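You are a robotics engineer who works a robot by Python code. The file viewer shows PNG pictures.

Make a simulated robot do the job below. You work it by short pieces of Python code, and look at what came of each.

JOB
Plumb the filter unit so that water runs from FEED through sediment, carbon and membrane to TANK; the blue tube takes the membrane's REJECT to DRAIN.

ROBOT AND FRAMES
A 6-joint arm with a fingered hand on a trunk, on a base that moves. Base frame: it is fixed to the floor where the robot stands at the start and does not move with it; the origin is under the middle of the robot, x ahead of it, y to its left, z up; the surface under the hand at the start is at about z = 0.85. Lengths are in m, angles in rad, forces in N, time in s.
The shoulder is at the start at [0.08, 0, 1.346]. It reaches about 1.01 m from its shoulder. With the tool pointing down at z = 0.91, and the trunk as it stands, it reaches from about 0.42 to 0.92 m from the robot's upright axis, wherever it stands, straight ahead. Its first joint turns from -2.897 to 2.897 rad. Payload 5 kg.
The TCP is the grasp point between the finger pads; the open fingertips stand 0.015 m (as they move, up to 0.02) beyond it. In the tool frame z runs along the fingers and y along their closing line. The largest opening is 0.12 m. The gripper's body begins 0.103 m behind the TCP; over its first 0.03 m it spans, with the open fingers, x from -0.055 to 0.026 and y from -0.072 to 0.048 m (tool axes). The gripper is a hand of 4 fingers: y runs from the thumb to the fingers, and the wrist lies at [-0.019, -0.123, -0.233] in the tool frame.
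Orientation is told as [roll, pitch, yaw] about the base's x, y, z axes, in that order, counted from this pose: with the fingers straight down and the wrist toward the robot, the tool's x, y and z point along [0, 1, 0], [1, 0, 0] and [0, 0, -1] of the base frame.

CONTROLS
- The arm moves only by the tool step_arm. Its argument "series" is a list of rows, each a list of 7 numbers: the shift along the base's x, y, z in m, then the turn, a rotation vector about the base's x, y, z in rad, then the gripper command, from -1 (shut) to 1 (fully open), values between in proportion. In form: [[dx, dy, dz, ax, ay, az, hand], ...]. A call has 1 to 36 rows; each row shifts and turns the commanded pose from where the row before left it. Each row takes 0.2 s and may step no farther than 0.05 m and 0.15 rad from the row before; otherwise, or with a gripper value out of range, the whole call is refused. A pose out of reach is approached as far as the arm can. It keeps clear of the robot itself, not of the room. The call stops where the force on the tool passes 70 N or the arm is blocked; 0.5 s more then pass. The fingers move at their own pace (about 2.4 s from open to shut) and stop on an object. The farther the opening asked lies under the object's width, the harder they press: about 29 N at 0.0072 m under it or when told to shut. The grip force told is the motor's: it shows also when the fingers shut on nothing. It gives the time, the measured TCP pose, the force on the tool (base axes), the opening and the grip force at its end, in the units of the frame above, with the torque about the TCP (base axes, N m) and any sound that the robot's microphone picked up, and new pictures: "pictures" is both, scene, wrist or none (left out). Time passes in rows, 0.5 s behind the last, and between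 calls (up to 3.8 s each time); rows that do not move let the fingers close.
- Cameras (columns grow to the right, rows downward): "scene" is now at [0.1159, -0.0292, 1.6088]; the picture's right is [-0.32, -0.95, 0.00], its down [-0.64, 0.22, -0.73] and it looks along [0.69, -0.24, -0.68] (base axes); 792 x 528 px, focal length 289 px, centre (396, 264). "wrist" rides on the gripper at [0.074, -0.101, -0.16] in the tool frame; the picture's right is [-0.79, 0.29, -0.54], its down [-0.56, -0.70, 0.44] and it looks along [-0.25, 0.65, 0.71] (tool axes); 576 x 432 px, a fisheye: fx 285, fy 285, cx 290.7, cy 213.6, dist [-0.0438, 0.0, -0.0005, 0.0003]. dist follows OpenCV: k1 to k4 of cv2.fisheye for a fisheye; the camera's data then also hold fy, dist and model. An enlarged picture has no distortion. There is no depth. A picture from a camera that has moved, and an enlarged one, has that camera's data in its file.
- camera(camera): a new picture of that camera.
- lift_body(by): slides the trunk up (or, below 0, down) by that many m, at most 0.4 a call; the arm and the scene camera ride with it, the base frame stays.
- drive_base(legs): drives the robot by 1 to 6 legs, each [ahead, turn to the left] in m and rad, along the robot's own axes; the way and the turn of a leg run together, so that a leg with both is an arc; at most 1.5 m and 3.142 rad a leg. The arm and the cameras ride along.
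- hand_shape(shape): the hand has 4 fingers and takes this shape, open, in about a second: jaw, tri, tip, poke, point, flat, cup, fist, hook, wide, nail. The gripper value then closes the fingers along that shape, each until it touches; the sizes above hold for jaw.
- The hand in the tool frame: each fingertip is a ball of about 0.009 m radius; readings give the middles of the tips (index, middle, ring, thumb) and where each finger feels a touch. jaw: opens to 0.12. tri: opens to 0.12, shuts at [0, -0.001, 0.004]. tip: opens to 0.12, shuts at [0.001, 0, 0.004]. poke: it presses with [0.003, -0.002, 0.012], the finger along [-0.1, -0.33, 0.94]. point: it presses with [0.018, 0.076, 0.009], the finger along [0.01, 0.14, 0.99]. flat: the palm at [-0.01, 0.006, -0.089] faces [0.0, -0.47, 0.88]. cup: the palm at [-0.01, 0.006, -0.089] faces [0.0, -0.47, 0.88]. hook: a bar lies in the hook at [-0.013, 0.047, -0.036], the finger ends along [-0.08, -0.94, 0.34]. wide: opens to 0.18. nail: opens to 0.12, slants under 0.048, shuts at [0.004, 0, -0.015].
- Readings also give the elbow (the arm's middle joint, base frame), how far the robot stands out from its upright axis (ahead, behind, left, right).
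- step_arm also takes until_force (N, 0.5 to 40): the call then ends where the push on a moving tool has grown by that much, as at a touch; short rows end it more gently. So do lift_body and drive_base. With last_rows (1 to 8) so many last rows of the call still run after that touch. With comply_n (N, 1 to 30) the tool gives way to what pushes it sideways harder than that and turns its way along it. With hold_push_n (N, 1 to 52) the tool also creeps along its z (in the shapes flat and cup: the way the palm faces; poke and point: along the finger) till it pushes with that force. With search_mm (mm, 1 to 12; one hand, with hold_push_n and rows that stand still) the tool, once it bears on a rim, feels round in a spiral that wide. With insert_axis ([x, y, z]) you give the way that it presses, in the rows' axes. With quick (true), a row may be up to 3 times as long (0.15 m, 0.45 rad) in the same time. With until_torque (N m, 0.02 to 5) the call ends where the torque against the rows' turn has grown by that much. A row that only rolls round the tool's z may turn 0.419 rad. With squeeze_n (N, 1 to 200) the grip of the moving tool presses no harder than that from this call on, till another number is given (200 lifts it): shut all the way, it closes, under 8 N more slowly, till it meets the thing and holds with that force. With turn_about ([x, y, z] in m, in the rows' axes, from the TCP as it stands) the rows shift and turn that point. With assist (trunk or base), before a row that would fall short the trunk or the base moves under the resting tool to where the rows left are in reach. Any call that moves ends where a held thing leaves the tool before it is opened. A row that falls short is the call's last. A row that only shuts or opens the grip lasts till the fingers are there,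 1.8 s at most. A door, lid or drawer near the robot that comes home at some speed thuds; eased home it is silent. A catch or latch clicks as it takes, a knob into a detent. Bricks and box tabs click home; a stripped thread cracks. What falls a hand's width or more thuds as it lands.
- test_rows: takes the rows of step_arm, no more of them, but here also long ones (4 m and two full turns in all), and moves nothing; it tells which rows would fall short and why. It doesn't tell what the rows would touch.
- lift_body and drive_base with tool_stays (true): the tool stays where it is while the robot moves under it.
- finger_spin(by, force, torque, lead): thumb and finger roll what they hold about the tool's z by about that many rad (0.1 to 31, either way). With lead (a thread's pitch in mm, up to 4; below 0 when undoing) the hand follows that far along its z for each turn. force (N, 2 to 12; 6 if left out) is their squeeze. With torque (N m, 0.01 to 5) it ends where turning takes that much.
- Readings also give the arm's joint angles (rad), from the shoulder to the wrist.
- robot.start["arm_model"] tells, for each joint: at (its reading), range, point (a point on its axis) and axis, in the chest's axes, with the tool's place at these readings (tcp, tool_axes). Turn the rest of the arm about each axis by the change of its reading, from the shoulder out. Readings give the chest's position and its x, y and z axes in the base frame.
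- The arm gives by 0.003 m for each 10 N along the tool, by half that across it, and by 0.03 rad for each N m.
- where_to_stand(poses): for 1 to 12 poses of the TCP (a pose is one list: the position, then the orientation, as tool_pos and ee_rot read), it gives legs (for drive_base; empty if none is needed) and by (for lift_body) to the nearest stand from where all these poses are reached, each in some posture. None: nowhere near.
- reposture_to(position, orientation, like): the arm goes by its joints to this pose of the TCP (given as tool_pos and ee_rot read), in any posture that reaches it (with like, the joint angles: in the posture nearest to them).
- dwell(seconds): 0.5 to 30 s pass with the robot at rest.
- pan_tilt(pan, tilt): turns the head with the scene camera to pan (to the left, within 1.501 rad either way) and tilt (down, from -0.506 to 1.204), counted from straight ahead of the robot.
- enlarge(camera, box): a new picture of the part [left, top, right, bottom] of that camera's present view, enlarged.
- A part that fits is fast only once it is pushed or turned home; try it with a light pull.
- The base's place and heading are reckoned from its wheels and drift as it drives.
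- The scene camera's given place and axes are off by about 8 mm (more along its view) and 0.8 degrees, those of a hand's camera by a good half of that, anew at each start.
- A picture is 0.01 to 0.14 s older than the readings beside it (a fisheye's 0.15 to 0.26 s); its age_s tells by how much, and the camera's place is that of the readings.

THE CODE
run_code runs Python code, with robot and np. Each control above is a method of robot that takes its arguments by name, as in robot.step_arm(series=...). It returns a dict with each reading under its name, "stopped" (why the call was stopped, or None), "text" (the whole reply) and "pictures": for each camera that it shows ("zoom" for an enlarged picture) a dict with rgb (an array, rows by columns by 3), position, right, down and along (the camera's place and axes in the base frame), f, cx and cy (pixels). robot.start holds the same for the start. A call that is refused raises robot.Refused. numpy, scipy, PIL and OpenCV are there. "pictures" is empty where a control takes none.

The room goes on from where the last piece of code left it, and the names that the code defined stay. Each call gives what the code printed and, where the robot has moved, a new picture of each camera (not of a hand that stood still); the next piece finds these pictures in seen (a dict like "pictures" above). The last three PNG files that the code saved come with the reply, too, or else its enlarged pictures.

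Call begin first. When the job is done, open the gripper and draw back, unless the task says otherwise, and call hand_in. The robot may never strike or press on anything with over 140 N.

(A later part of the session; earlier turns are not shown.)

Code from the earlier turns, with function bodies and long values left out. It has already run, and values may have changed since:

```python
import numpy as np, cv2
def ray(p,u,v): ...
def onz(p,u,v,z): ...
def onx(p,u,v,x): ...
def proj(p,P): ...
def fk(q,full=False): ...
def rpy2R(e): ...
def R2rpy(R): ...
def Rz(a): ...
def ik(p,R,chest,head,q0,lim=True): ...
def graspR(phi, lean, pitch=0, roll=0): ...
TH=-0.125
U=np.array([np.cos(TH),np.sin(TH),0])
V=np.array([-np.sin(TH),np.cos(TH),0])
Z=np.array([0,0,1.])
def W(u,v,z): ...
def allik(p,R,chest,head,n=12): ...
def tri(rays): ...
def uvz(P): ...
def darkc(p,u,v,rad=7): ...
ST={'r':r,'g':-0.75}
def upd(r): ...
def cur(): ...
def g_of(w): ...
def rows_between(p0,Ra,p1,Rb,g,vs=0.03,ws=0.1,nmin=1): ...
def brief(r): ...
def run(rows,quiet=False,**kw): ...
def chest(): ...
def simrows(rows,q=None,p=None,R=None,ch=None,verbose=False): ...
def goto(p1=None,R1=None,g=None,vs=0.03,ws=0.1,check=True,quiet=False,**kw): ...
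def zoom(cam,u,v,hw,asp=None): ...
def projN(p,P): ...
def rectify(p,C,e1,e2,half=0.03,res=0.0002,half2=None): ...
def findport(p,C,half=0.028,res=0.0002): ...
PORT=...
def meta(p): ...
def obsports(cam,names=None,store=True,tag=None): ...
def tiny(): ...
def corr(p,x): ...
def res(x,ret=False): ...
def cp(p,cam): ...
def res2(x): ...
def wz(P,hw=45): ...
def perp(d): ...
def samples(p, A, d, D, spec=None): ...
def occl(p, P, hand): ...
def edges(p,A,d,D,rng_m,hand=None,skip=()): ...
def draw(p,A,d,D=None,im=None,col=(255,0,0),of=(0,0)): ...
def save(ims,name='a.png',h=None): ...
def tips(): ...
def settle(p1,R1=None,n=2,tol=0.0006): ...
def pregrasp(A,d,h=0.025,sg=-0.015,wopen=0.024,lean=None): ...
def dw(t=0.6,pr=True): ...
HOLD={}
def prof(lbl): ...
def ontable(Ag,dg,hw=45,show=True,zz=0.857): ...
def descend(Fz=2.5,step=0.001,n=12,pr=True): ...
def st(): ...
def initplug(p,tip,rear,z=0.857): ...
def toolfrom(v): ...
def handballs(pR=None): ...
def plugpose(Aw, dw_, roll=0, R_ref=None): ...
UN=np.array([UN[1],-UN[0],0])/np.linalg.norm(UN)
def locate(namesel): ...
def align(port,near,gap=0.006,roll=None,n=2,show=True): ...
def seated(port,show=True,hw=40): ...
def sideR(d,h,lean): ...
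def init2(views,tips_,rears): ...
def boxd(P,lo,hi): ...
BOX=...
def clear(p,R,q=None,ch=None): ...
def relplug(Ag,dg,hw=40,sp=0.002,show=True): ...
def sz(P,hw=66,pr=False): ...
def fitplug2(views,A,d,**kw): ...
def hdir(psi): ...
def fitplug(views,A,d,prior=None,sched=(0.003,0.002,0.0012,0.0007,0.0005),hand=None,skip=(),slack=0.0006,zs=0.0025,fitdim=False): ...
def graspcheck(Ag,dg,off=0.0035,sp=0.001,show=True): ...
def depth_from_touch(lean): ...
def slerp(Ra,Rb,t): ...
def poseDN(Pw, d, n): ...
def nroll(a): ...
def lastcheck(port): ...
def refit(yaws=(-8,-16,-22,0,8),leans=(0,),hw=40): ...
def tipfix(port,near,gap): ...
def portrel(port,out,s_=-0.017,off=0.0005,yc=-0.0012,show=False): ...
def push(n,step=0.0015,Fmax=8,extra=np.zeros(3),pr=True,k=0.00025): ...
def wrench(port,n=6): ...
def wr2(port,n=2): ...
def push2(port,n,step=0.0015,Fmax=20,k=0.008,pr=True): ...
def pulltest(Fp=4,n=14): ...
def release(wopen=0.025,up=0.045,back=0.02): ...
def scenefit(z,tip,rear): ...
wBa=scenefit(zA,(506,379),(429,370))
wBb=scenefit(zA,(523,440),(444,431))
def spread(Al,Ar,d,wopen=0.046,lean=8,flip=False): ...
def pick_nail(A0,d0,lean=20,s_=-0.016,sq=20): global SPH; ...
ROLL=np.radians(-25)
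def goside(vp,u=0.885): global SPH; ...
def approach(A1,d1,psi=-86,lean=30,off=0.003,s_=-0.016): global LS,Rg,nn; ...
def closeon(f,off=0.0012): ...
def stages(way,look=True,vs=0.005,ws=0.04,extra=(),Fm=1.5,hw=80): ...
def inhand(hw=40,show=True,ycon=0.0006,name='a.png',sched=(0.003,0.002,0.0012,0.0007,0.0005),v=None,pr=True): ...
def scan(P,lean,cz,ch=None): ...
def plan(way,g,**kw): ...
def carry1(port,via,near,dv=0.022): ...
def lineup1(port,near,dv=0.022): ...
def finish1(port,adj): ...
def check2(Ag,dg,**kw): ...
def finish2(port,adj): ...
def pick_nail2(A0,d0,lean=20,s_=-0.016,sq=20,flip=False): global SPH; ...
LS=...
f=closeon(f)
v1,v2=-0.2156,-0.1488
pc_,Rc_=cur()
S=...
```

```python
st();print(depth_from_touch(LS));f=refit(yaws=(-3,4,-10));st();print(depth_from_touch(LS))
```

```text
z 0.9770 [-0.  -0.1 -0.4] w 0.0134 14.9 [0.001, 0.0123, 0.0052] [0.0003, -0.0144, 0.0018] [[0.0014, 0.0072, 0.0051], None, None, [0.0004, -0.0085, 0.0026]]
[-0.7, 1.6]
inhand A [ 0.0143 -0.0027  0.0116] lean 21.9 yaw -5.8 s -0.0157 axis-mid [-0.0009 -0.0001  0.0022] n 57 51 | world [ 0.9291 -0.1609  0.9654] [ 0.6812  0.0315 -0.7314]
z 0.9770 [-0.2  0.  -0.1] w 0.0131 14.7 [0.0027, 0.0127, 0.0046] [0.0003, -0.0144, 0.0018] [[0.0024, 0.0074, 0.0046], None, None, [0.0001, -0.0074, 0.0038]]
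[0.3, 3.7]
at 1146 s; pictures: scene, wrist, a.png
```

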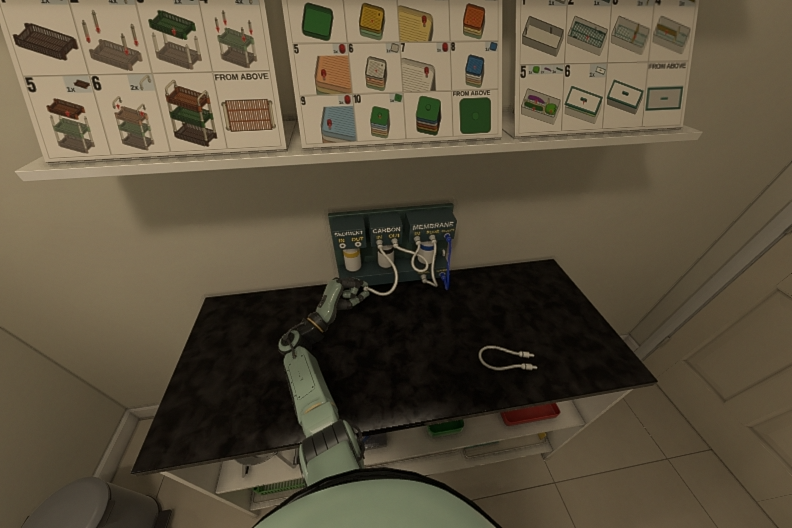

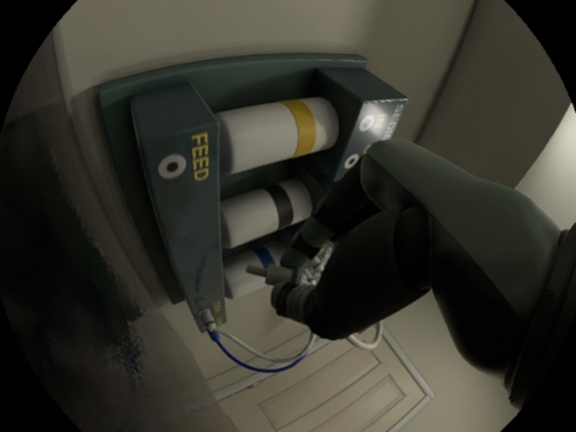

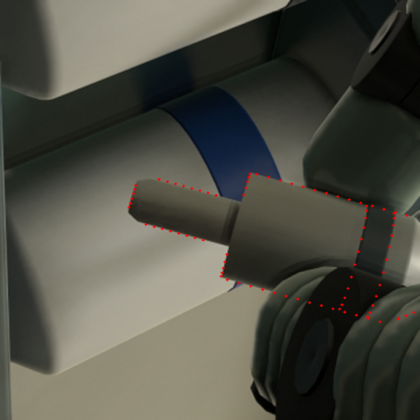

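```python
RL=np.radians(-15)
S=[poseDN(W(.925,v2+.015,1.03),W(1,0,-.15),nroll(65)),poseDN(W(.93,v2+.012,1.075),U,nroll(38)),plugpose(PORT['sout']-UN*0.05,UN,RL)]
r=stages(S,extra=[plugpose(PORT['sout'],UN,RL)]);f=refit(yaws=(-3,4,-10));st()
```

```text
20 rows err 0.0000 jump 0.05 (np.float64(0.0313), 'cam', 'table') [-0.43  0.81  0.46 -1.75 -1.76  1.94]
13 rows err 0.0000 jump 0.09 (np.float64(0.0454), 'it', 'cin') [-0.4   0.72  1.08 -1.41 -1.75  1.73]
11 rows err 0.0000 jump 0.03 (np.float64(0.0301), 'it', 'cin') [-0.3   0.75  1.36 -1.05 -1.86  1.59]
11 rows err 0.0000 jump 0.03 (np.float64(0.0012), 'tt', 'blocks') [-0.28  0.88  1.1  -1.02 -1.77  1.69]
uvz [ 0.9213 -0.1309  1.0339] F [-0.27 -0.02  0.05] T [-0.01, -0.01, 0.01] w 0.0126 14.7 [('touch', [[0.0017, 0.007, 0.0051], None, None, [0.0016, -0.0081, 0.0043]])]
uvz [ 0.926  -0.136   1.0808] F [ 0.04 -0.05 -0.03] T [-0.01, 0.01, -0.01] w 0.0128 15.2 [('touch', [[0.0025, 0.006, 0.0047], None, None, [0.0011, -0.0088, 0.0045]])]
uvz [ 0.9272 -0.1491  1.1064] F [ 0.15 -0.1   0.31] T [0.0, 0.01, 0.01] w 0.0118 14.8 [('touch', [[0.0012, 0.006, 0.006], None, None, [-0.0002, -0.0081, 0.0042]])]
inhand A [ 0.0141 -0.0026  0.0126] lean 24.3 yaw -2.4 s -0.0158 axis-mid [-0.0013 -0.0001  0.0028] n 59 57 | world [ 0.9446 -0.1505  1.0996] [ 0.9975 -0.0665 -0.0248]
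inhand A [ 0.0142 -0.0026  0.0126] lean 24.2 yaw -2.4 s -0.0158 axis-mid [-0.0013 -0.0001  0.0029] n 61 58 | world [ 0.9447 -0.1506  1.0996] [ 0.9976 -0.0657 -0.0237]
z 1.1063 [ 0.  -0.1 -0.3] w 0.0119 14.5 [0.002, 0.0119, 0.0045] [0.0001, -0.0155, 0.002] [[0.0026, 0.0064, 0.0043], None, None, [-0.0002, -0.008, 0.0033]]
at 1158 s; pictures: scene, wrist, a.png
```

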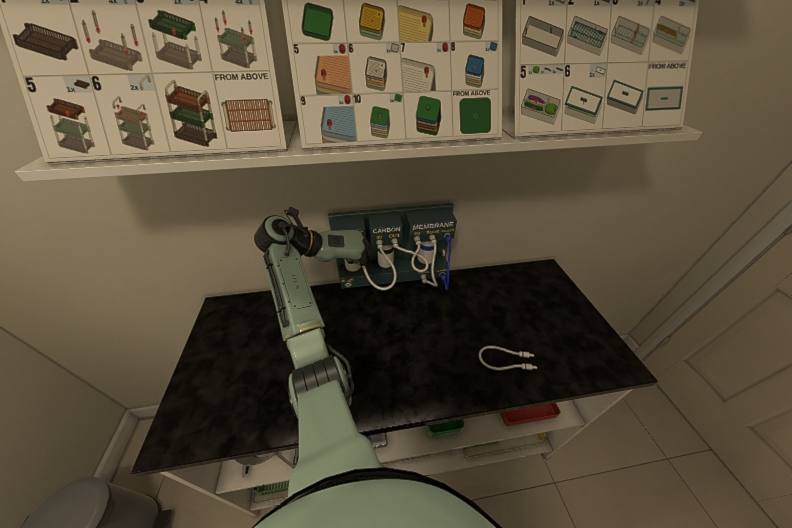

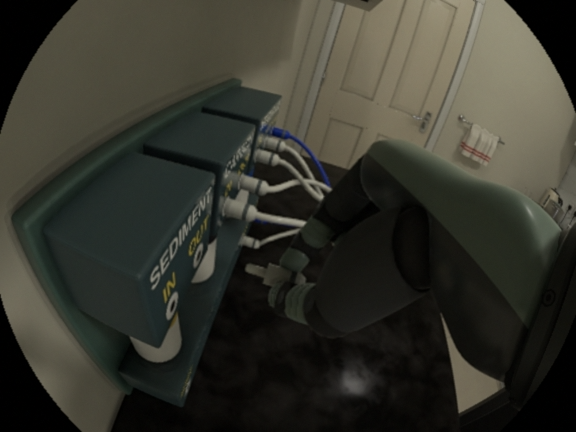

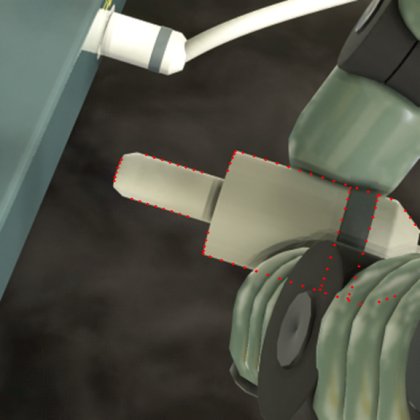

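```python
near=['sout','sin']
rows,_,_=align('sout',near,n=2,gap=0.005,show=False);r=run(rows,quiet=True);st()
mv=tipfix('sout',near,0.005);e,e2,im=lastcheck('sout');save([im],h=576)
```

```text
inhand A [ 0.0142 -0.0026  0.0126] lean 24.2 yaw -2.5 s -0.0158 axis-mid [-0.0013 -0.0001  0.0028] n 61 58 | world [ 0.9448 -0.1505  1.0995] [ 0.9976 -0.065  -0.0245]
inhand A [ 0.0142 -0.0026  0.0126] lean 24.2 yaw -2.4 s -0.0158 axis-mid [-0.0013 -0.0001  0.0029] n 60 57 | world [ 0.9448 -0.1505  1.0995] [ 0.9976 -0.0653 -0.0239]
locate [('sout', 0.04), ('sin', 0.07)] shift [-0.0001 -0.0008  0.0005]
tip rel port [-0.036  -0.0035 -0.0004] dir [ 0.9976 -0.0651 -0.0242]
z 1.1048 [ 0.3  0.4 -0.6] w 0.0119 14.7 [0.0028, 0.0118, 0.0042] [0.0006, -0.0152, 0.003] [[0.0019, 0.0062, 0.0053], None, None, [0.0016, -0.0085, 0.0041]]
inhand A [ 0.0147 -0.0025  0.0124] lean 23.7 yaw -2.9 s -0.0155 axis-mid [-0.0011 -0.0001  0.0026] n 56 53 | world [ 0.9753 -0.1486  1.1   ] [1.     0.0047 0.0061]
locate [('sout', 0.05), ('sin', 0.03)] shift [ 0.0002 -0.0007  0.0006]
move [ 0.0002  0.0005 -0.0008]
fit True by readings [-0.     -0.0003 -0.0001] gap 0.0053 seen across [ 0.      0.0006 -0.0006]
at 1161 s; pictures: scene, wrist, a.png
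```

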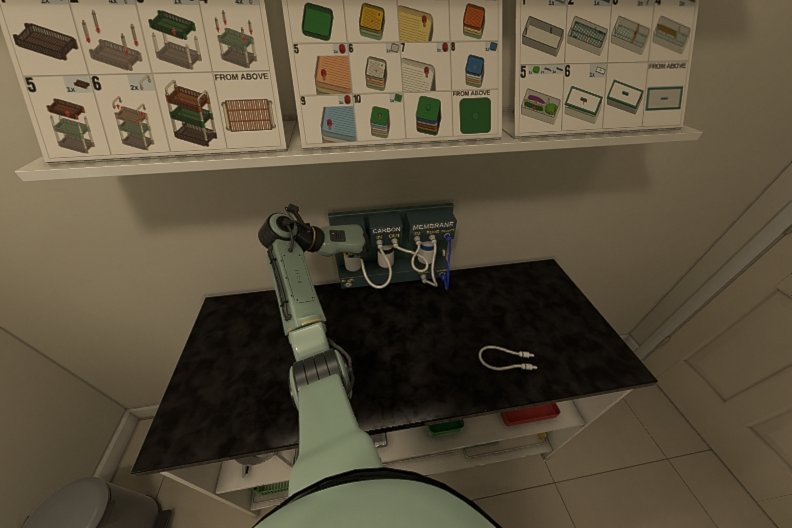

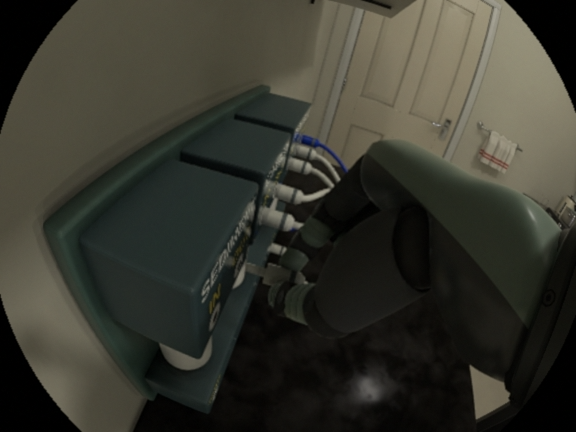

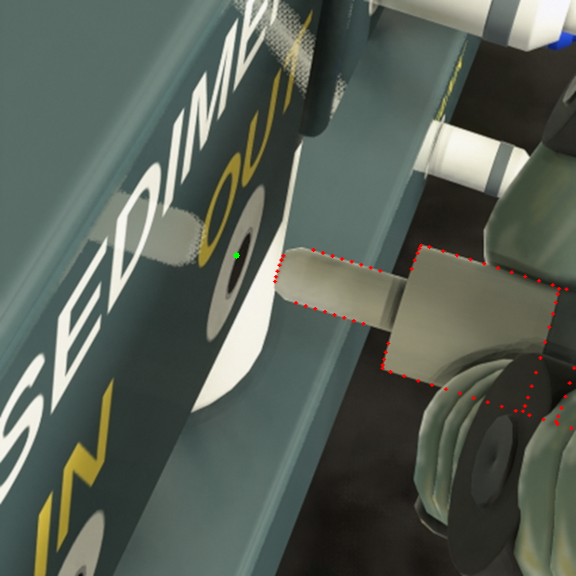

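```python
snd=finish2('sout',V*0.0005-Z*0.0007+UN*0.003);print(snd)
```

```text
A-u -0.0100 F [-1.1 -0.2 -0.7] M [-0.01  0.03] gf 15.3 [0.0019, 0.0055, 0.0043] [0.0011, -0.0075, 0.0034] 
A-u -0.0085 F [-2.8 -0.4 -0.4] M [-0.   -0.01] gf 15.8 [0.0014, 0.0068, 0.0051] [0.0008, -0.0078, 0.0041] 
A-u -0.0082 F [-3.8 -0.6 -0.6] M [ 0.   -0.01] gf 15.2 [0.0024, 0.0073, 0.0055] [0.0007, -0.0081, 0.0048] 
A-u -0.0080 F [-5.  -0.8 -0.4] M [-0.01  0.  ] gf 15.1 [0.0025, 0.0068, 0.0048] [0.0006, -0.0079, 0.0033] 
A-u -0.0046 F [-2.8  0.3 -0.5] M [-0.01 -0.02] gf 15.3 [0.0012, 0.0063, 0.0045] [0.0005, -0.008, 0.0041] 
z 1.1061 [-2.6  0.  -0.3] w 0.0106 23.6 [0.0029, 0.0124, 0.0048] [0.0005, -0.0138, 0.0016] [[0.0015, 0.0067, 0.0057], None, None, [0.0016, -0.0076, 0.0045]]
A-u -0.0050 F [-5.1 -0.8 -0. ] M [-0.03 -0.03] gf 24.8 [0.0026, 0.0066, 0.0053] [0.0001, -0.0069, 0.0036] 
A-u -0.0054 F [-6.6 -0.6 -0.3] M [-0.02 -0.  ] gf 24.1 [0.0013, 0.0078, 0.0048] [0.0005, -0.0066, 0.0046] 
A-u -0.0023 F [-8.6 -0.6  0.1] M [0. 0.] gf 23.9 [0.002, 0.0069, 0.005] [0.0008, -0.007, 0.0042] 
A-u -0.0016 F [-10.2  -0.6   0.8] M [-0.02 -0.03] gf 23.7 [0.0004, 0.0078, 0.0048] [0.0, -0.0067, 0.0036] 
A-u -0.0024 F [-11.9  -0.6   0.5] M [-0.01 -0.03] gf 24.1 [0.0008, 0.0074, 0.0055] [-0.0003, -0.0071, 0.0041] 
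A-u 0.0005 F [-11.8  -0.9   0.2] M [-0.04 -0.01] gf 24.2 [0.0005, 0.0066, 0.0039] [0.0007, -0.0073, 0.004] snap
snap
at 1185 s; pictures: scene, wrist, a.png
```

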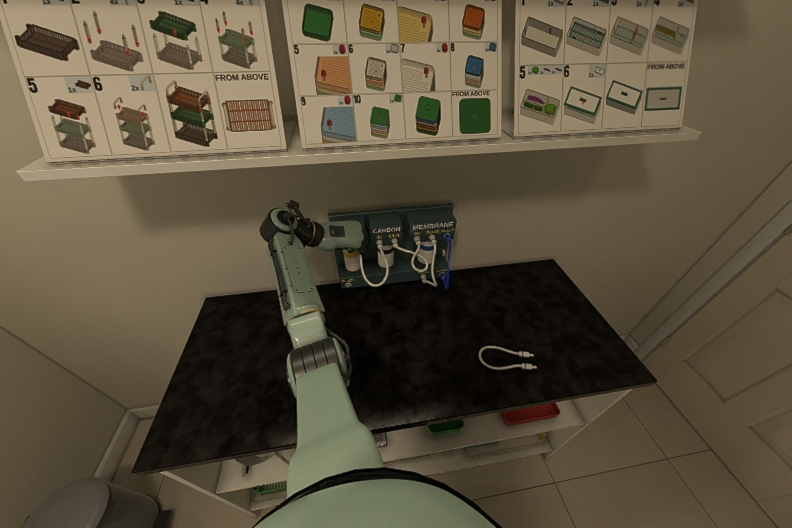

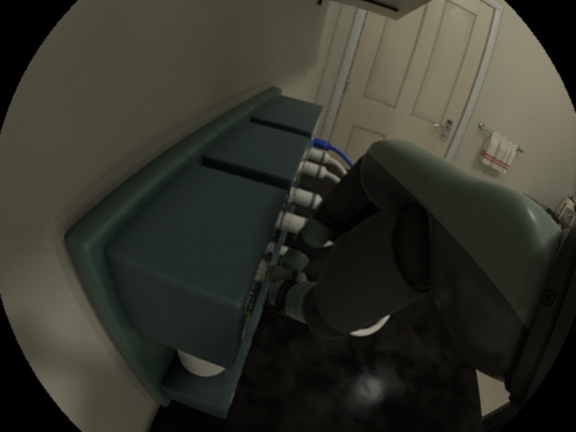

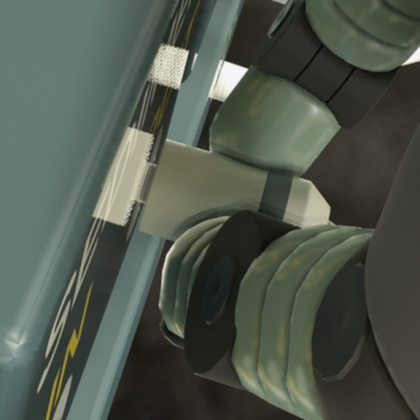

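```python
F,_=push2('sout',1,step=0.001,Fmax=19);pulltest();r=release(up=0.04,back=0.05);dw();f=seated('sout')
```

```text
A-u 0.0024 F [-10.   -0.6   0.3] M [-0.03 -0.01] gf 24.3 [0.0012, 0.0071, 0.0047] [0.001, -0.0072, 0.0042] 
pull: steps 6 A-u 0.0010 F [ 6.8 -0.7  0.1] None
z 1.1051 [-0.2  0.3 -0.1] w 0.0266 0.0 [0.0007, 0.0224, 0.0049] [-0.0002, -0.0235, 0.0027] None
t 1199.5 stop None uvz [ 0.9228 -0.127   1.1436] rot [0.438, -0.254, -1.744] F [ 0.1 -0.1  0.8] T [0.02, 0.04, -0.03] w 0.0266 gf 0.0 q [-0.328  0.756  1.464 -1.065 -1.871  1.497] {}
uvz [ 0.9228 -0.1268  1.1433] F [-0.17  0.21 -0.13] T [0.0, 0.0, -0.01] w 0.0266 0.1 []
seated sout [ 0.0012  0.0008 -0.0007] [ 0.9995 -0.0141  0.029 ] 68 55
at 1200 s; pictures: scene, wrist, a.png
```

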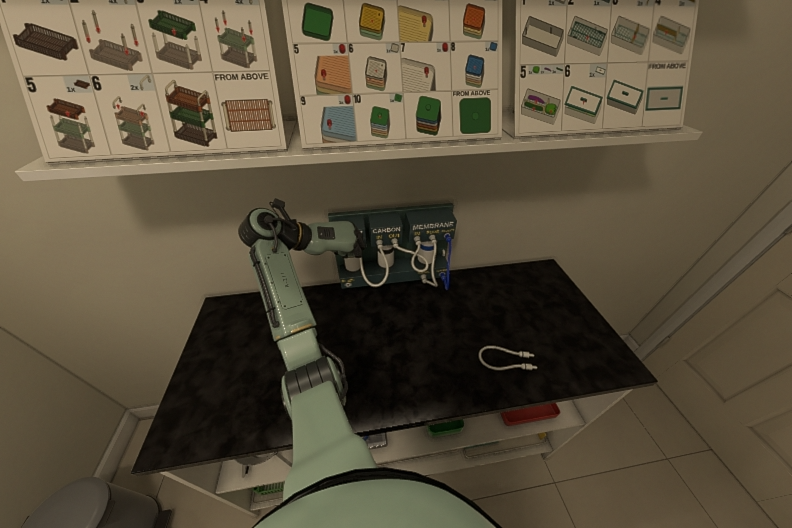

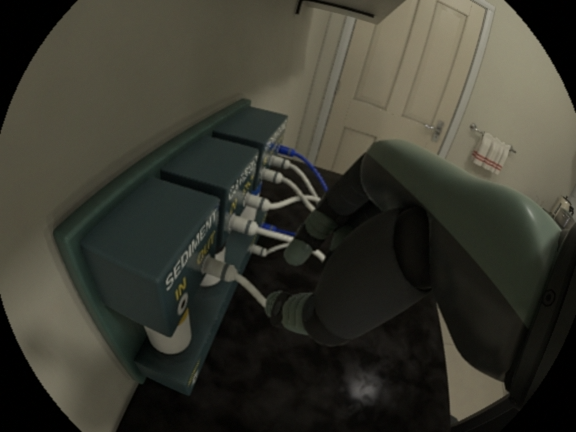

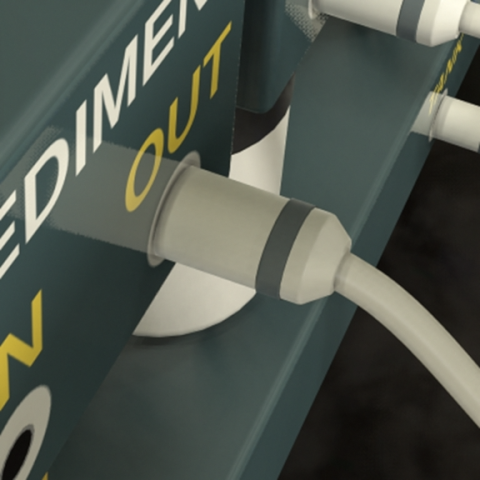

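```python
BOX['loop4']=((0.86,-0.25,0.97),(1.0,-0.14,1.11))
print(uvz(wBa[0]),uvz(wBb[0]))
for P in (W(0.69,-0.62,0.845),W(0.69,-0.62,0.92)):
    print(uvz(P),[ (l,cz,scan(P,l,cz)) for l in (0,8,21) for cz in (1.40,1.45)])
dm=(wBa[1]+wBb[1])/2;hd=np.arctan2(dm[1],dm[0])
R1=graspR(hd+np.pi,np.radians(8));M=(wBa[0]+wBb[0])/2
pc_,Rc_=cur()
way=[(W(0.84,-0.10,1.16),slerp(Rc_,R1,0.15)),(W(0.74,-0.2,1.10),slerp(Rc_,R1,0.7)),(W(0.70,-0.45,1.0),R1),(M+Z*0.075-dm*0.015,R1)]
rr,q=plan(way,ST['g'],vs=0.02,ws=0.07)
```

```text
[ 0.6762 -0.6305  0.857 ] [ 0.6376 -0.6192  0.857 ]
[ 0.69  -0.62   0.845] [(0, 1.4, [-60, 120]), (0, 1.45, [-40, 110]), (8, 1.4, [-70, 110]), (8, 1.45, [-60, 100]), (21, 1.4, [-80, 90]), (21, 1.45, [-70, 80])]
[ 0.69 -0.62  0.92] [(0, 1.4, [-70, 140]), (0, 1.45, [-60, 130]), (8, 1.4, [-80, 120]), (8, 1.45, [-70, 110]), (21, 1.4, [-90, 100]), (21, 1.45, [-80, 90])]
5 rows err 0.0000 jump 0.09 (np.float64(0.0268), 'it', 'loop4') [-0.4   0.61  1.87 -1.07 -1.96  1.17]
11 rows err 0.0000 jump 0.09 (np.float64(0.0375), 'it', 'loop4') [ 0.04  0.29  2.38 -0.3  -1.92  0.45]
14 rows err 0.0000 jump 0.07 (np.float64(0.0822), 'ipip', 'blue') [ 0.78  0.36  1.93  0.4  -1.73 -0.28]
9 rows err 0.0000 jump 0.07 (np.float64(0.0652), 'it', 'table') [ 1.03  0.52  1.44  0.52 -1.53 -0.62]
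at 1200 s; pictures: none, as the robot has not moved
```

```python
way=[(W(0.84,-0.10,1.17),slerp(Rc_,R1,0.15)),(W(0.73,-0.17,1.10),slerp(Rc_,R1,0.7)),(W(0.68,-0.45,1.0),R1),(M+Z*0.075-dm*0.015,R1)]
rr,q=plan(way,ST['g'],vs=0.02,ws=0.07)
for x_ in rr:
    r=run(x_,quiet=True)
    if r['stopped']: raise Exception('stop')
dw()
fa=ontable(*wBa,show=False);fb=ontable(*wBb,show=False)
save([draw(fa['v'],fa['A'],fa['d']),draw(fb['v'],fb['A'],fb['d'])],h=400)
```

```text
5 rows err 0.0000 jump 0.10 (np.float64(0.0288), 'it', 'loop4') [-0.4   0.63  1.87 -1.08 -1.97  1.15]
11 rows err 0.0000 jump 0.08 (np.float64(0.0453), 'it', 'loop4') [-0.05  0.28  2.41 -0.37 -1.95  0.49]
16 rows err 0.0000 jump 0.07 (np.float64(0.0973), 'ipip', 'blue') [ 0.81  0.33  1.97  0.42 -1.76 -0.29]
9 rows err 0.0000 jump 0.07 (np.float64(0.0652), 'it', 'table') [ 1.03  0.52  1.44  0.52 -1.53 -0.62]
uvz [ 0.6611 -0.6105  0.9313] F [0.39 0.2  0.07] T [0.0, -0.01, 0.0] w 0.0266 0.0 []
table fit [ 0.6773 -0.6319  0.857 ] phi -106.7 59 55
table fit [ 0.6385 -0.6207  0.857 ] phi -105.6 89 82
at 1211 s; pictures: scene, wrist, a.png
```

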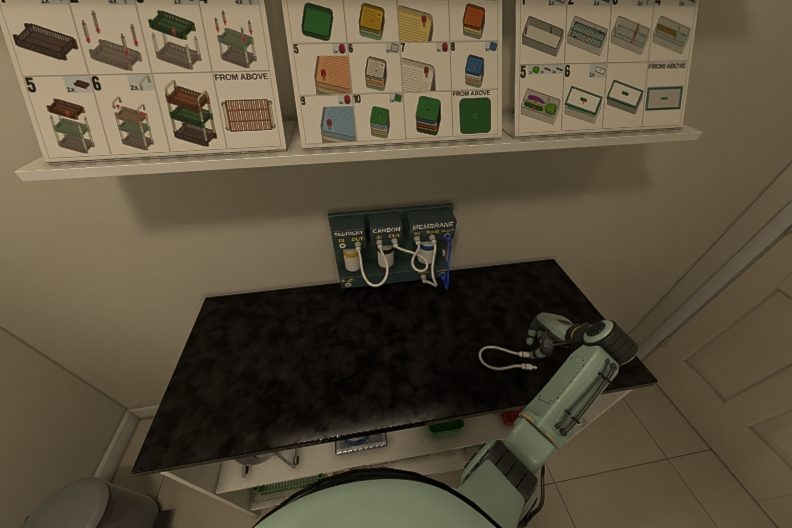

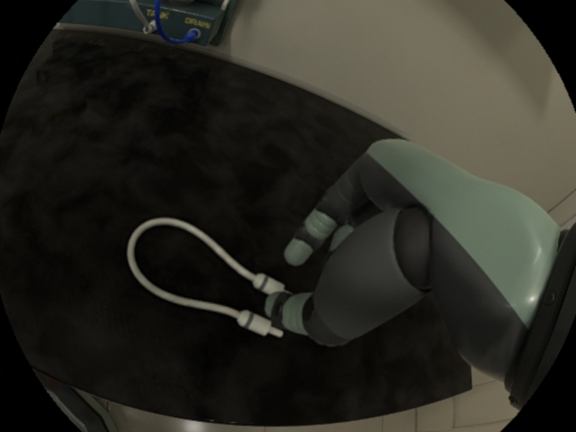

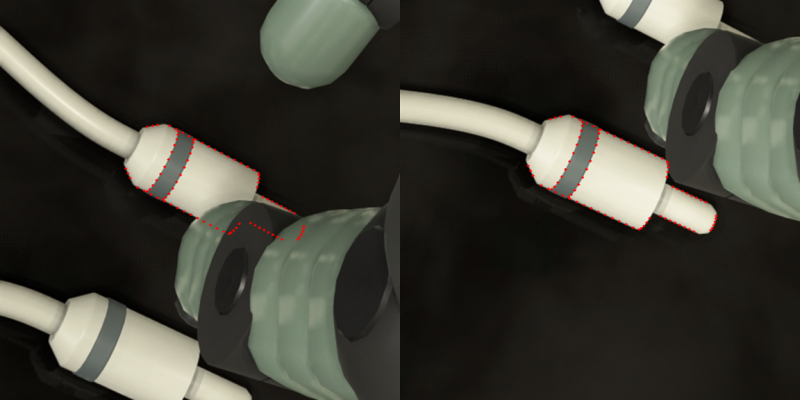

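```python
dm=(fa['d']+fb['d'])/2
r=spread(fa['A'],fb['A'],dm,wopen=0.046,lean=8,flip=True)
z_=sz(fa['A'],50);save([z_['rgb']],h=400)
```

```text
t 1216.4 stop None uvz [ 0.6633 -0.6153  0.8699] rot [0.137, 0.004, -0.411] F [-0.4  0.8 -1. ] T [-0.02, -0.02, -0.01] w 0.0 gf 7.4 q [ 1.026  0.503  1.279  0.522 -1.381 -0.703] {}
z 0.8701 [0.1 0.3 0.5] w 0.0424 0.0 [-0.0004, 0.0297, 0.005] [-0.0003, -0.0325, 0.0028] None
uvz [ 0.6684 -0.5971  0.9193] F [0.18 0.01 0.21] T [0.02, -0.01, -0.02] w 0.0124 0.1 []
at 1227 s; pictures: scene, wrist, a.png
```

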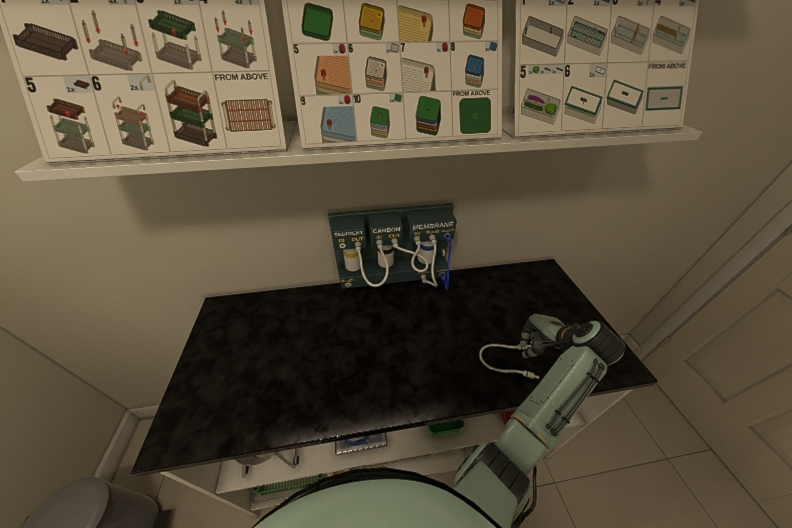

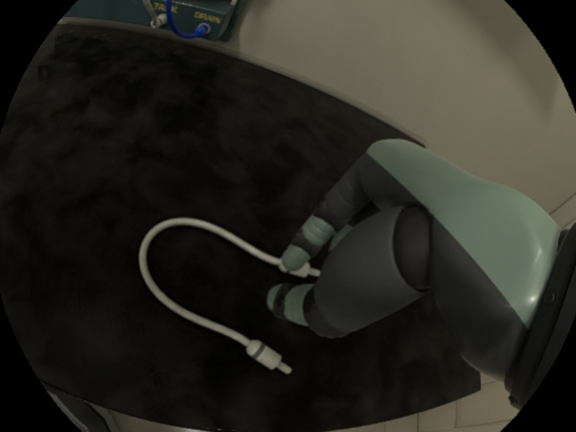

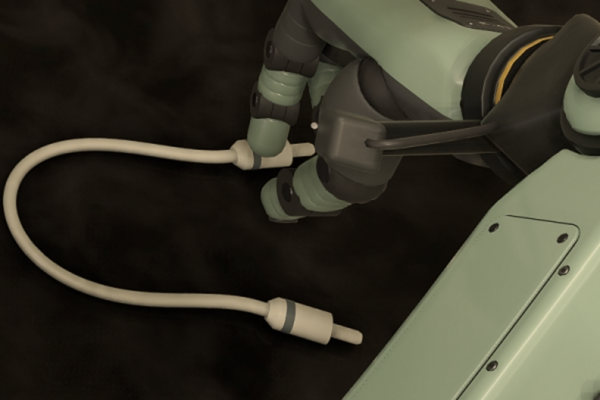

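```python
Ag,dg=initplug(wp:=cp(seen['wrist'],'wrist'),(321,274),(280,263));print(uvz(Ag),uvz(dg))
Rr=graspR(np.arctan2(dg[1],dg[0])+np.pi,np.radians(8))
goto(Ag-dg*0.0+Z*0.06,Rr,g=g_of(0.03),vs=0.01,quiet=True);dw(0.8,False)
fa=ontable(Ag,dg)
assert fa['inl']>0.8*fa['n']
f=pick_nail2(fa['A'],fa['d'],lean=8,s_=-0.013,sq=14,flip=True)
```

```text
[ 0.7058 -0.6419  0.857 ] [-0.0489 -0.9988  0.    ]
table fit [ 0.7061 -0.6404  0.857 ] phi -93.8 68 64
table fit [ 0.7065 -0.6405  0.857 ] phi -93.8 62 56
down [ 0.7057 -0.6271  0.8447] [-1.2  0.6  4.6] [None, None, None, [-0.0023, -0.0147, -0.0066]]
table fit [ 0.7046 -0.6411  0.8571] phi -93.9 73 67
in tool [-0.0106  0.0003 -0.0144] [-0.9895  0.0044 -0.1445] s -0.013569433221839637
z 0.8426 [ 0.4 -0.4  3.5] w 0.0101 7.8 [0.0046, 0.0115, -0.0152] [0.0029, -0.0172, -0.017] [[0.004, 0.0056, -0.013], None, None, [0.002, -0.0091, -0.0138]]
z 0.8474 [ 0.2  0.2 -0.3] w 0.0081 14.6 [0.0054, 0.0111, -0.0144] [0.0029, -0.0162, -0.0169] [[0.0045, 0.0054, -0.0145], None, None, [0.0026, -0.0091, -0.0158]]
inhand A [-0.0097 -0.0017 -0.015 ] lean -171.4 yaw 3.7 s -0.0136 axis-mid [-0.0004 -0.      0.0027] n 53 47 | world [ 0.7035 -0.6389  0.8604] [-0.0048 -1.      0.0081]
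at 1253 s; pictures: scene, wrist, a.png
```

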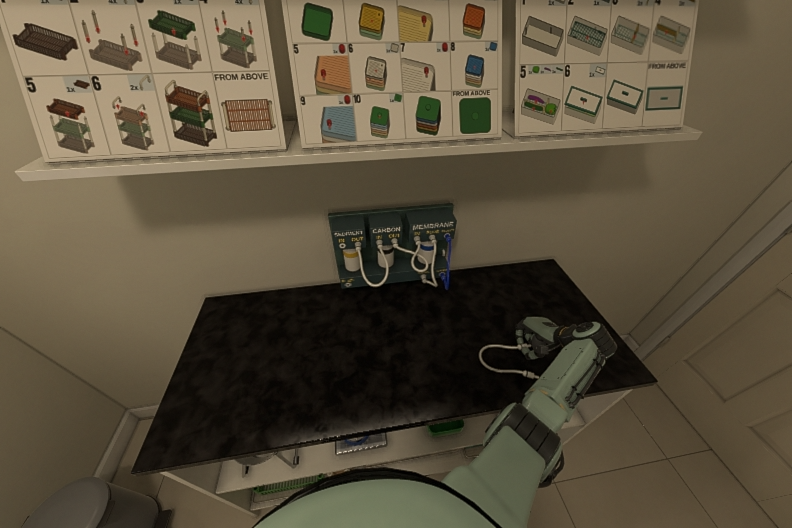

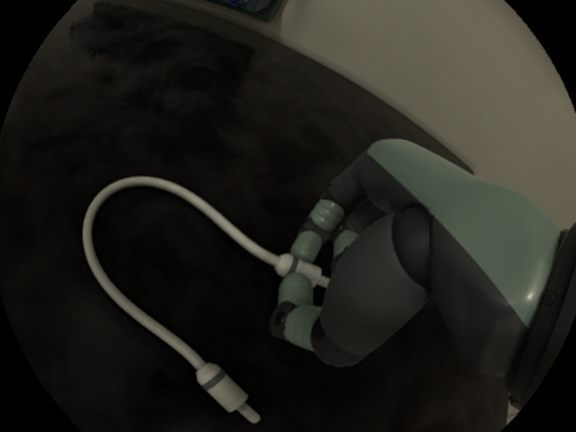

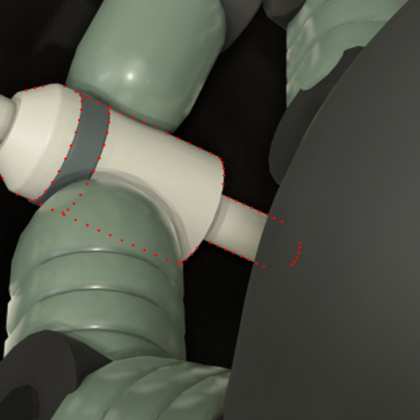

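```python
pc_,Rc_=cur();Rl=graspR(TH+np.radians(172),np.radians(5))
way=[(pc_+Z*0.04,Rc_),(W(0.75,-0.50,0.95),graspR(TH+np.radians(110),np.radians(7))),(W(0.76,-0.28,0.95),graspR(TH+np.radians(135),np.radians(6))),(W(0.765,-0.14,0.925),graspR(TH+np.radians(162),np.radians(5))),(W(0.765,-0.09,0.852),Rl)]
rr,q=plan(way,-1,vs=0.008,ws=0.035)
for x_ in rr[:4]:
    r=run(x_,quiet=True)
    if r['stopped']: break
st();tiny()
```

```text
6 rows err 0.0000 jump 0.02 (np.float64(0.0086), 'it', 'table') [ 0.99  0.69  1.    0.6  -1.4  -0.91]
19 rows err 0.0000 jump 0.02 (np.float64(0.0372), 'ipip', 'blue') [ 0.82  0.64  1.28  0.64 -1.72 -0.98]
28 rows err 0.0000 jump 0.02 (np.float64(0.024), 'ring', 'blue') [ 0.5   0.45  1.62  0.69 -1.88 -0.99]
18 rows err 0.0000 jump 0.02 (np.float64(0.0268), 'palm2', 'loop4') [ 0.24  0.45  1.54  0.7  -1.93 -1.2 ]
12 rows err 0.0000 jump 0.02 (np.float64(0.0053), 'wrist', 'loop4') [ 0.13  0.44  1.34  0.67 -1.81 -1.4 ]
z 0.9241 [-0.2  0.  -0.1] w 0.0078 13.9 [0.0054, 0.0111, -0.0144] [0.0025, -0.0158, -0.0164] [[0.0048, 0.0054, -0.0133], None, None, [0.0041, -0.0079, -0.0154]]
at 1270 s; pictures: scene, wrist, t.png
```

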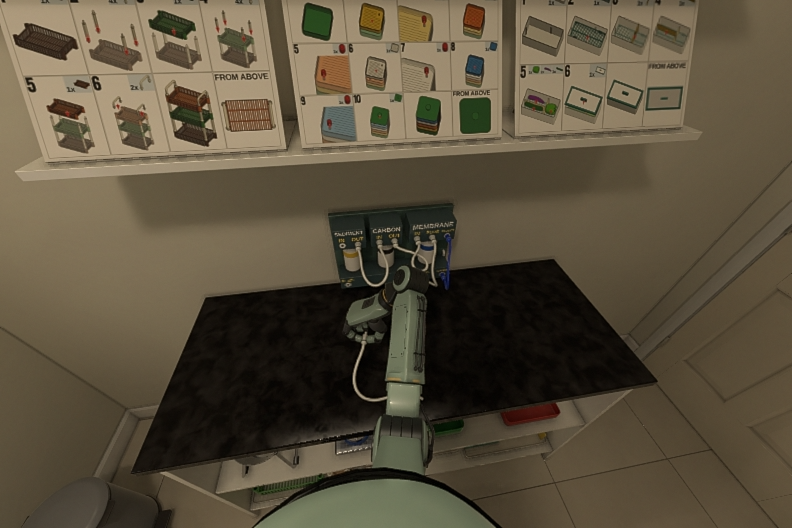

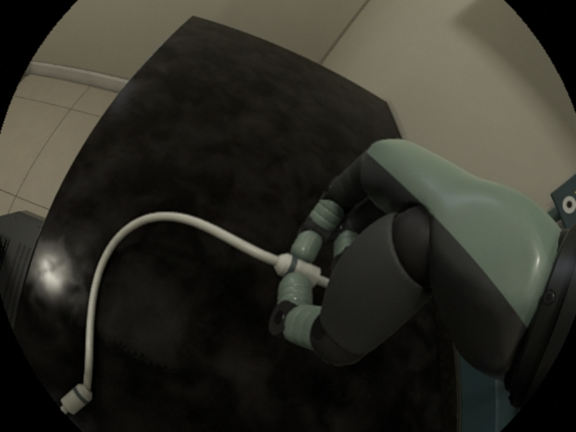

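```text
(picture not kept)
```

```python
wp=cp(seen['wrist'],'wrist');Pt=uvz(onz(wp,75,400,0.857));print(Pt,uvz(onz(wp,95,290,0.857)))
assert Pt[0]>0.57
r=goto(W(0.77,-0.09,0.852),Rl,vs=0.006,ws=0.03,quiet=True);st()
descend(1.5,step=0.001,n=10)
r=run([[0,0,0,0,0,0,g_of(0.018)]]*2+[[0,0,0,0,0,0,g_of(0.026)]]*2,quiet=True);st()
pc_,Rc_=cur();A4=pc_+Rc_@HOLD['A'];d4=Rc_@HOLD['d']
r=goto(pc_+Z*0.07-U*0.005,vs=0.006,quiet=True);dw();f4=ontable(A4,d4)
```

```text
[ 0.613  -0.2608  0.857 ] [ 0.6183 -0.1642  0.857 ]
z 0.8530 [-0.1  0.5  0.1] w 0.0078 13.8 [0.0054, 0.0111, -0.0144] [0.0025, -0.0158, -0.0164] [[0.005, 0.0058, -0.0136], None, None, [0.004, -0.0096, -0.0153]]
down [ 0.7699 -0.0896  0.8436] [ 0.5 -0.1  2.2] [[0.0043, 0.0062, -0.0146], None, None, [0.0031, -0.0087, -0.0161]]
z 0.8435 [-0.5 -0.3  1.7] w 0.0273 0.1 [0.0042, 0.0234, -0.0156] [0.0024, -0.0238, -0.0167] [[0.0077, 0.0183, -0.0054], None, None, [-0.0014, -0.0158, -0.0061]]
uvz [ 0.766  -0.0892  0.9133] F [0.09 0.49 0.03] T [-0.02, -0.02, 0.02] w 0.0264 0.1 []
table fit [ 0.7796 -0.0892  0.857 ] phi 4.7 55 49
at 1290 s; pictures: scene, wrist, a.png
```

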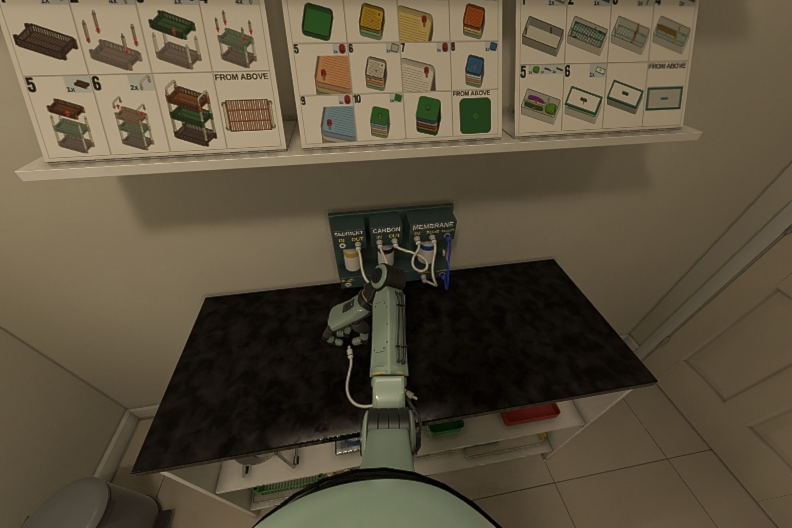

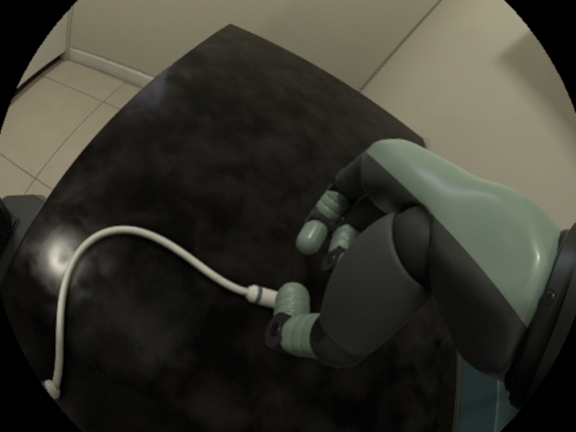

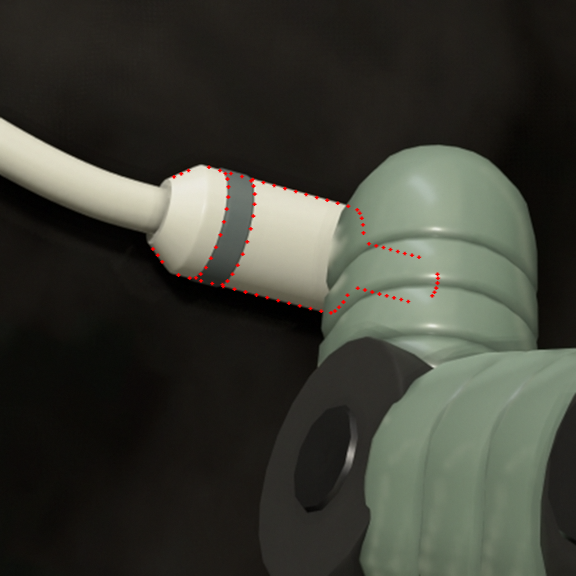

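```python
A4,d4=f4['A'],f4['d'];Rn=graspR(np.arctan2(d4[1],d4[0]),np.radians(21))
rr,q=plan([(W(0.755,-0.07,0.95),graspR(TH+np.radians(130),np.radians(5))),(W(0.755,-0.08,0.95),graspR(TH+np.radians(60),np.radians(12))),(W(0.765,-0.09,0.92),Rn)],ST['g'],vs=0.015,ws=0.08)
plan([(W(0.765,-0.09,0.843),Rn)],0,start=(W(0.765,-0.09,0.92),Rn),q=q)
for x_ in rr:
    r=run(x_,quiet=True)
    if r['stopped']: raise Exception('stop')
f=pick_nail(A4,d4,lean=21,s_=-0.015)
run([[0]*6+[-1]]*3,squeeze_n=200,quiet=True);st()
```

```text
10 rows err 0.0000 jump 0.08 (np.float64(0.0229), 'wrist', 'loop4') [ 0.08  0.26  1.91  0.5  -1.72 -0.57]
16 rows err 0.0000 jump 0.08 (np.float64(0.0471), 'ipip', 'loop4') [-0.17  0.1   2.11 -0.25 -1.58  0.67]
13 rows err 0.0000 jump 0.08 (np.float64(0.0488), 'ipip', 'loop4') [-0.39  0.2   1.84 -0.75 -1.82  1.71]
6 rows err 0.0000 jump 0.03 (np.float64(-0.0026), 'it', 'table') [-0.39  0.16  1.67 -0.72 -1.66  1.86]
table fit [ 0.7789 -0.0869  0.857 ] phi 4.8 61 59
down [ 0.7664 -0.0879  0.8441] [0.5 0.2 4.9] [[-0.0019, 0.0154, -0.0071], None, None, [-0.0019, -0.0185, -0.007]]
table fit [ 0.7784 -0.0869  0.857 ] phi 5.2 83 80
in tool [ 0.016   0.0009 -0.0075] [ 0.9362 -0.0012  0.3516] s -0.014745012912066348
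z 0.8429 [-0.3  0.3  2.8] w 0.0108 8.4 [0.0046, 0.0117, -0.0152] [0.0024, -0.0175, -0.018] [[0.0038, 0.0045, -0.0143], None, None, [0.0011, -0.0108, -0.0129]]
z 0.8484 [0.1 0.1 0.5] w 0.0076 8.8 [0.005, 0.0116, -0.0151] [0.0025, -0.0171, -0.0172] [[0.0037, 0.0053, -0.0132], None, None, [0.0037, -0.0089, -0.0153]]
inhand A [ 0.0158 -0.0042 -0.0068] lean 20.8 yaw -5.3 s -0.0146 axis-mid [-0.0016 -0.0001  0.0042] n 64 59 | world [ 0.7789 -0.084   0.8602] [ 0.9832  0.1824 -0.001 ]
z 0.8483 [-0.1 -0.1  0.1] w 0.0072 13.3 [0.0048, 0.0108, -0.0143] [0.0036, -0.0156, -0.0169] [[0.0032, 0.005, -0.0129], None, None, [0.0038, -0.009, -0.0156]]
at 1319 s; pictures: scene, wrist, a.png
```

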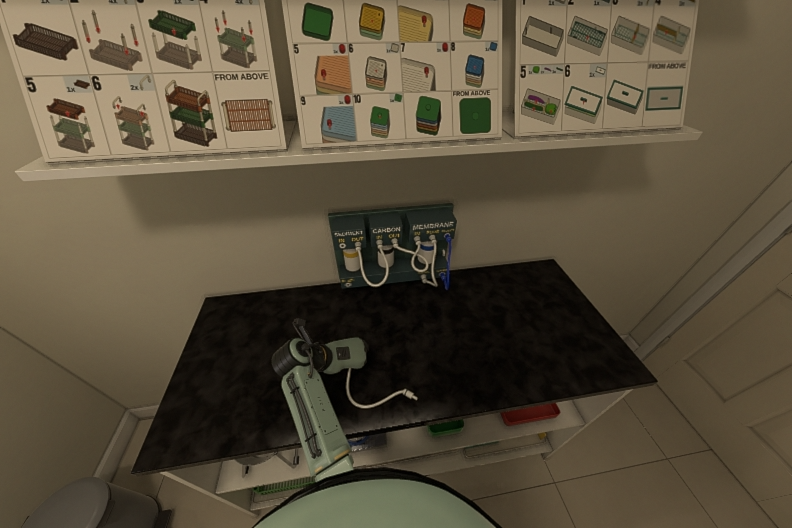

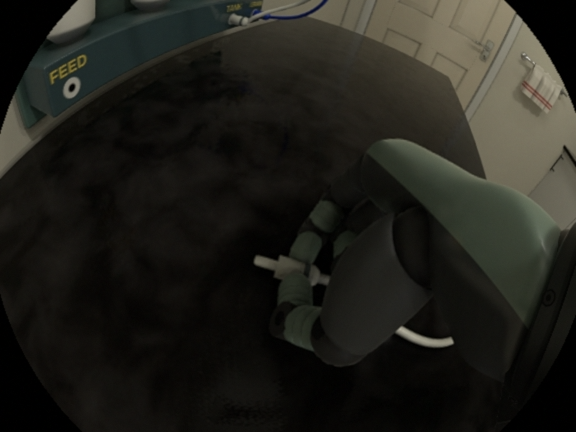

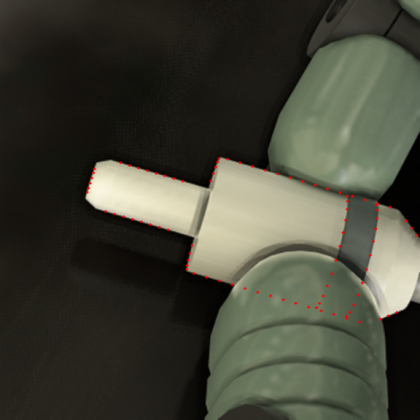

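```python
BOX['sout']=((0.95,-0.1565,1.09),(1.0,-0.141,1.11));BOX['loop4']=((0.86,-0.25,0.97),(1.0,-0.145,1.07))
f=inhand(show=False)
pc_,Rc_=cur();pp,Rp=plugpose(PORT['sin']-UN*0.055+Z*0.028+V*0.022,UN,ROLL);Rq=Rz(np.radians(15))@Rp
way=[(pc_+Z*0.04,Rc_),(W(0.79,-0.06,0.96),slerp(Rc_,Rq,0.6)),(W(0.85,-0.04,1.11),Rq),(pp,Rp)]
try: rr,q=plan(way+[plugpose(PORT['sin']-UN*0.027,UN,ROLL),plugpose(PORT['sin'],UN,ROLL)],-1,vs=0.008,ws=0.04)
except Exception as e: print(e)
```

```text
inhand A [ 0.0158 -0.004  -0.0063] lean 20.4 yaw -5.3 s -0.0142 axis-mid [-0.0017 -0.0003  0.0044] n 64 57 | world [ 0.7791 -0.0842  0.8597] [0.9834 0.1816 0.0048]
6 rows err 0.0000 jump 0.02 (np.float64(0.0093), 'it', 'table') [-0.39  0.18  1.77 -0.73 -1.75  1.77]
11 rows err 0.0000 jump 0.03 (np.float64(0.0494), 'tt', 'table') [-0.52  0.29  1.71 -1.02 -1.81  1.67]
21 rows err 0.0000 jump 0.01 (np.float64(0.0602), 'ipip', 'loop4') [-0.55  0.55  1.65 -1.23 -1.84  1.39]
12 rows err 0.0000 jump 0.05 (np.float64(0.0479), 'it', 'sout') [-0.42  0.82  1.17 -1.23 -1.88  1.64]
6 rows err 0.0000 jump 0.03 (np.float64(0.006), 'idip', 'sout') [-0.38  0.85  1.02 -1.19 -1.8   1.74]
4 rows err 0.0000 jump 0.05 (np.float64(0.0021), 'tt', 'blocks') [-0.36  0.95  0.83 -1.17 -1.75  1.82]
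at 1319 s; pictures: 2269_zoom.png
```

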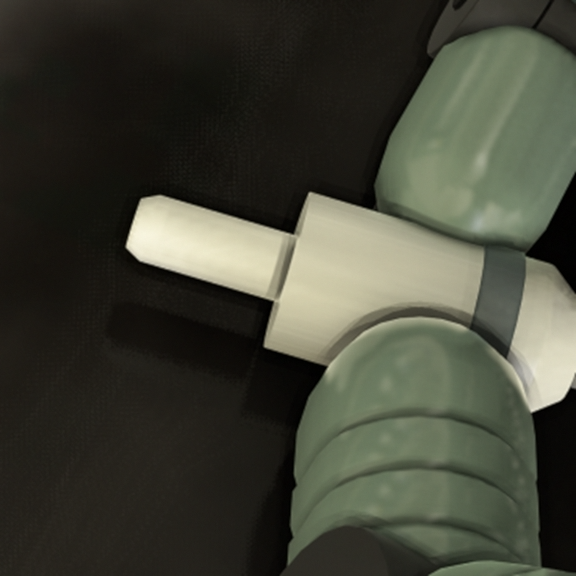

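```python
for x_ in rr[:4]:
    r=run(x_,quiet=True)
    if r['stopped']: raise Exception('stop')
dw(1.0,False);st();f=refit(yaws=(-4,),leans=(0,-6));near=['sin','feed'];locate(near)
```

```text
z 1.1170 [ 0.1  0.2 -0.5] w 0.0063 12.4 [0.006, 0.0108, -0.014] [0.0053, -0.0158, -0.0169] [[0.005, 0.0052, -0.0137], None, None, [0.0036, -0.0087, -0.0142]]
inhand A [ 0.0168 -0.0032 -0.0065] lean 14.4 yaw -2.4 s -0.0130 axis-mid [-0.0015 -0.0001  0.0057] n 62 55 | world [ 0.9427 -0.0776  1.1278] [ 0.9931 -0.0002  0.1174]
locate [('sin', 0.1), ('feed', 0.15)] shift [ 0.0001 -0.0012  0.0001]
at 1337 s; pictures: scene, wrist, a.png
```

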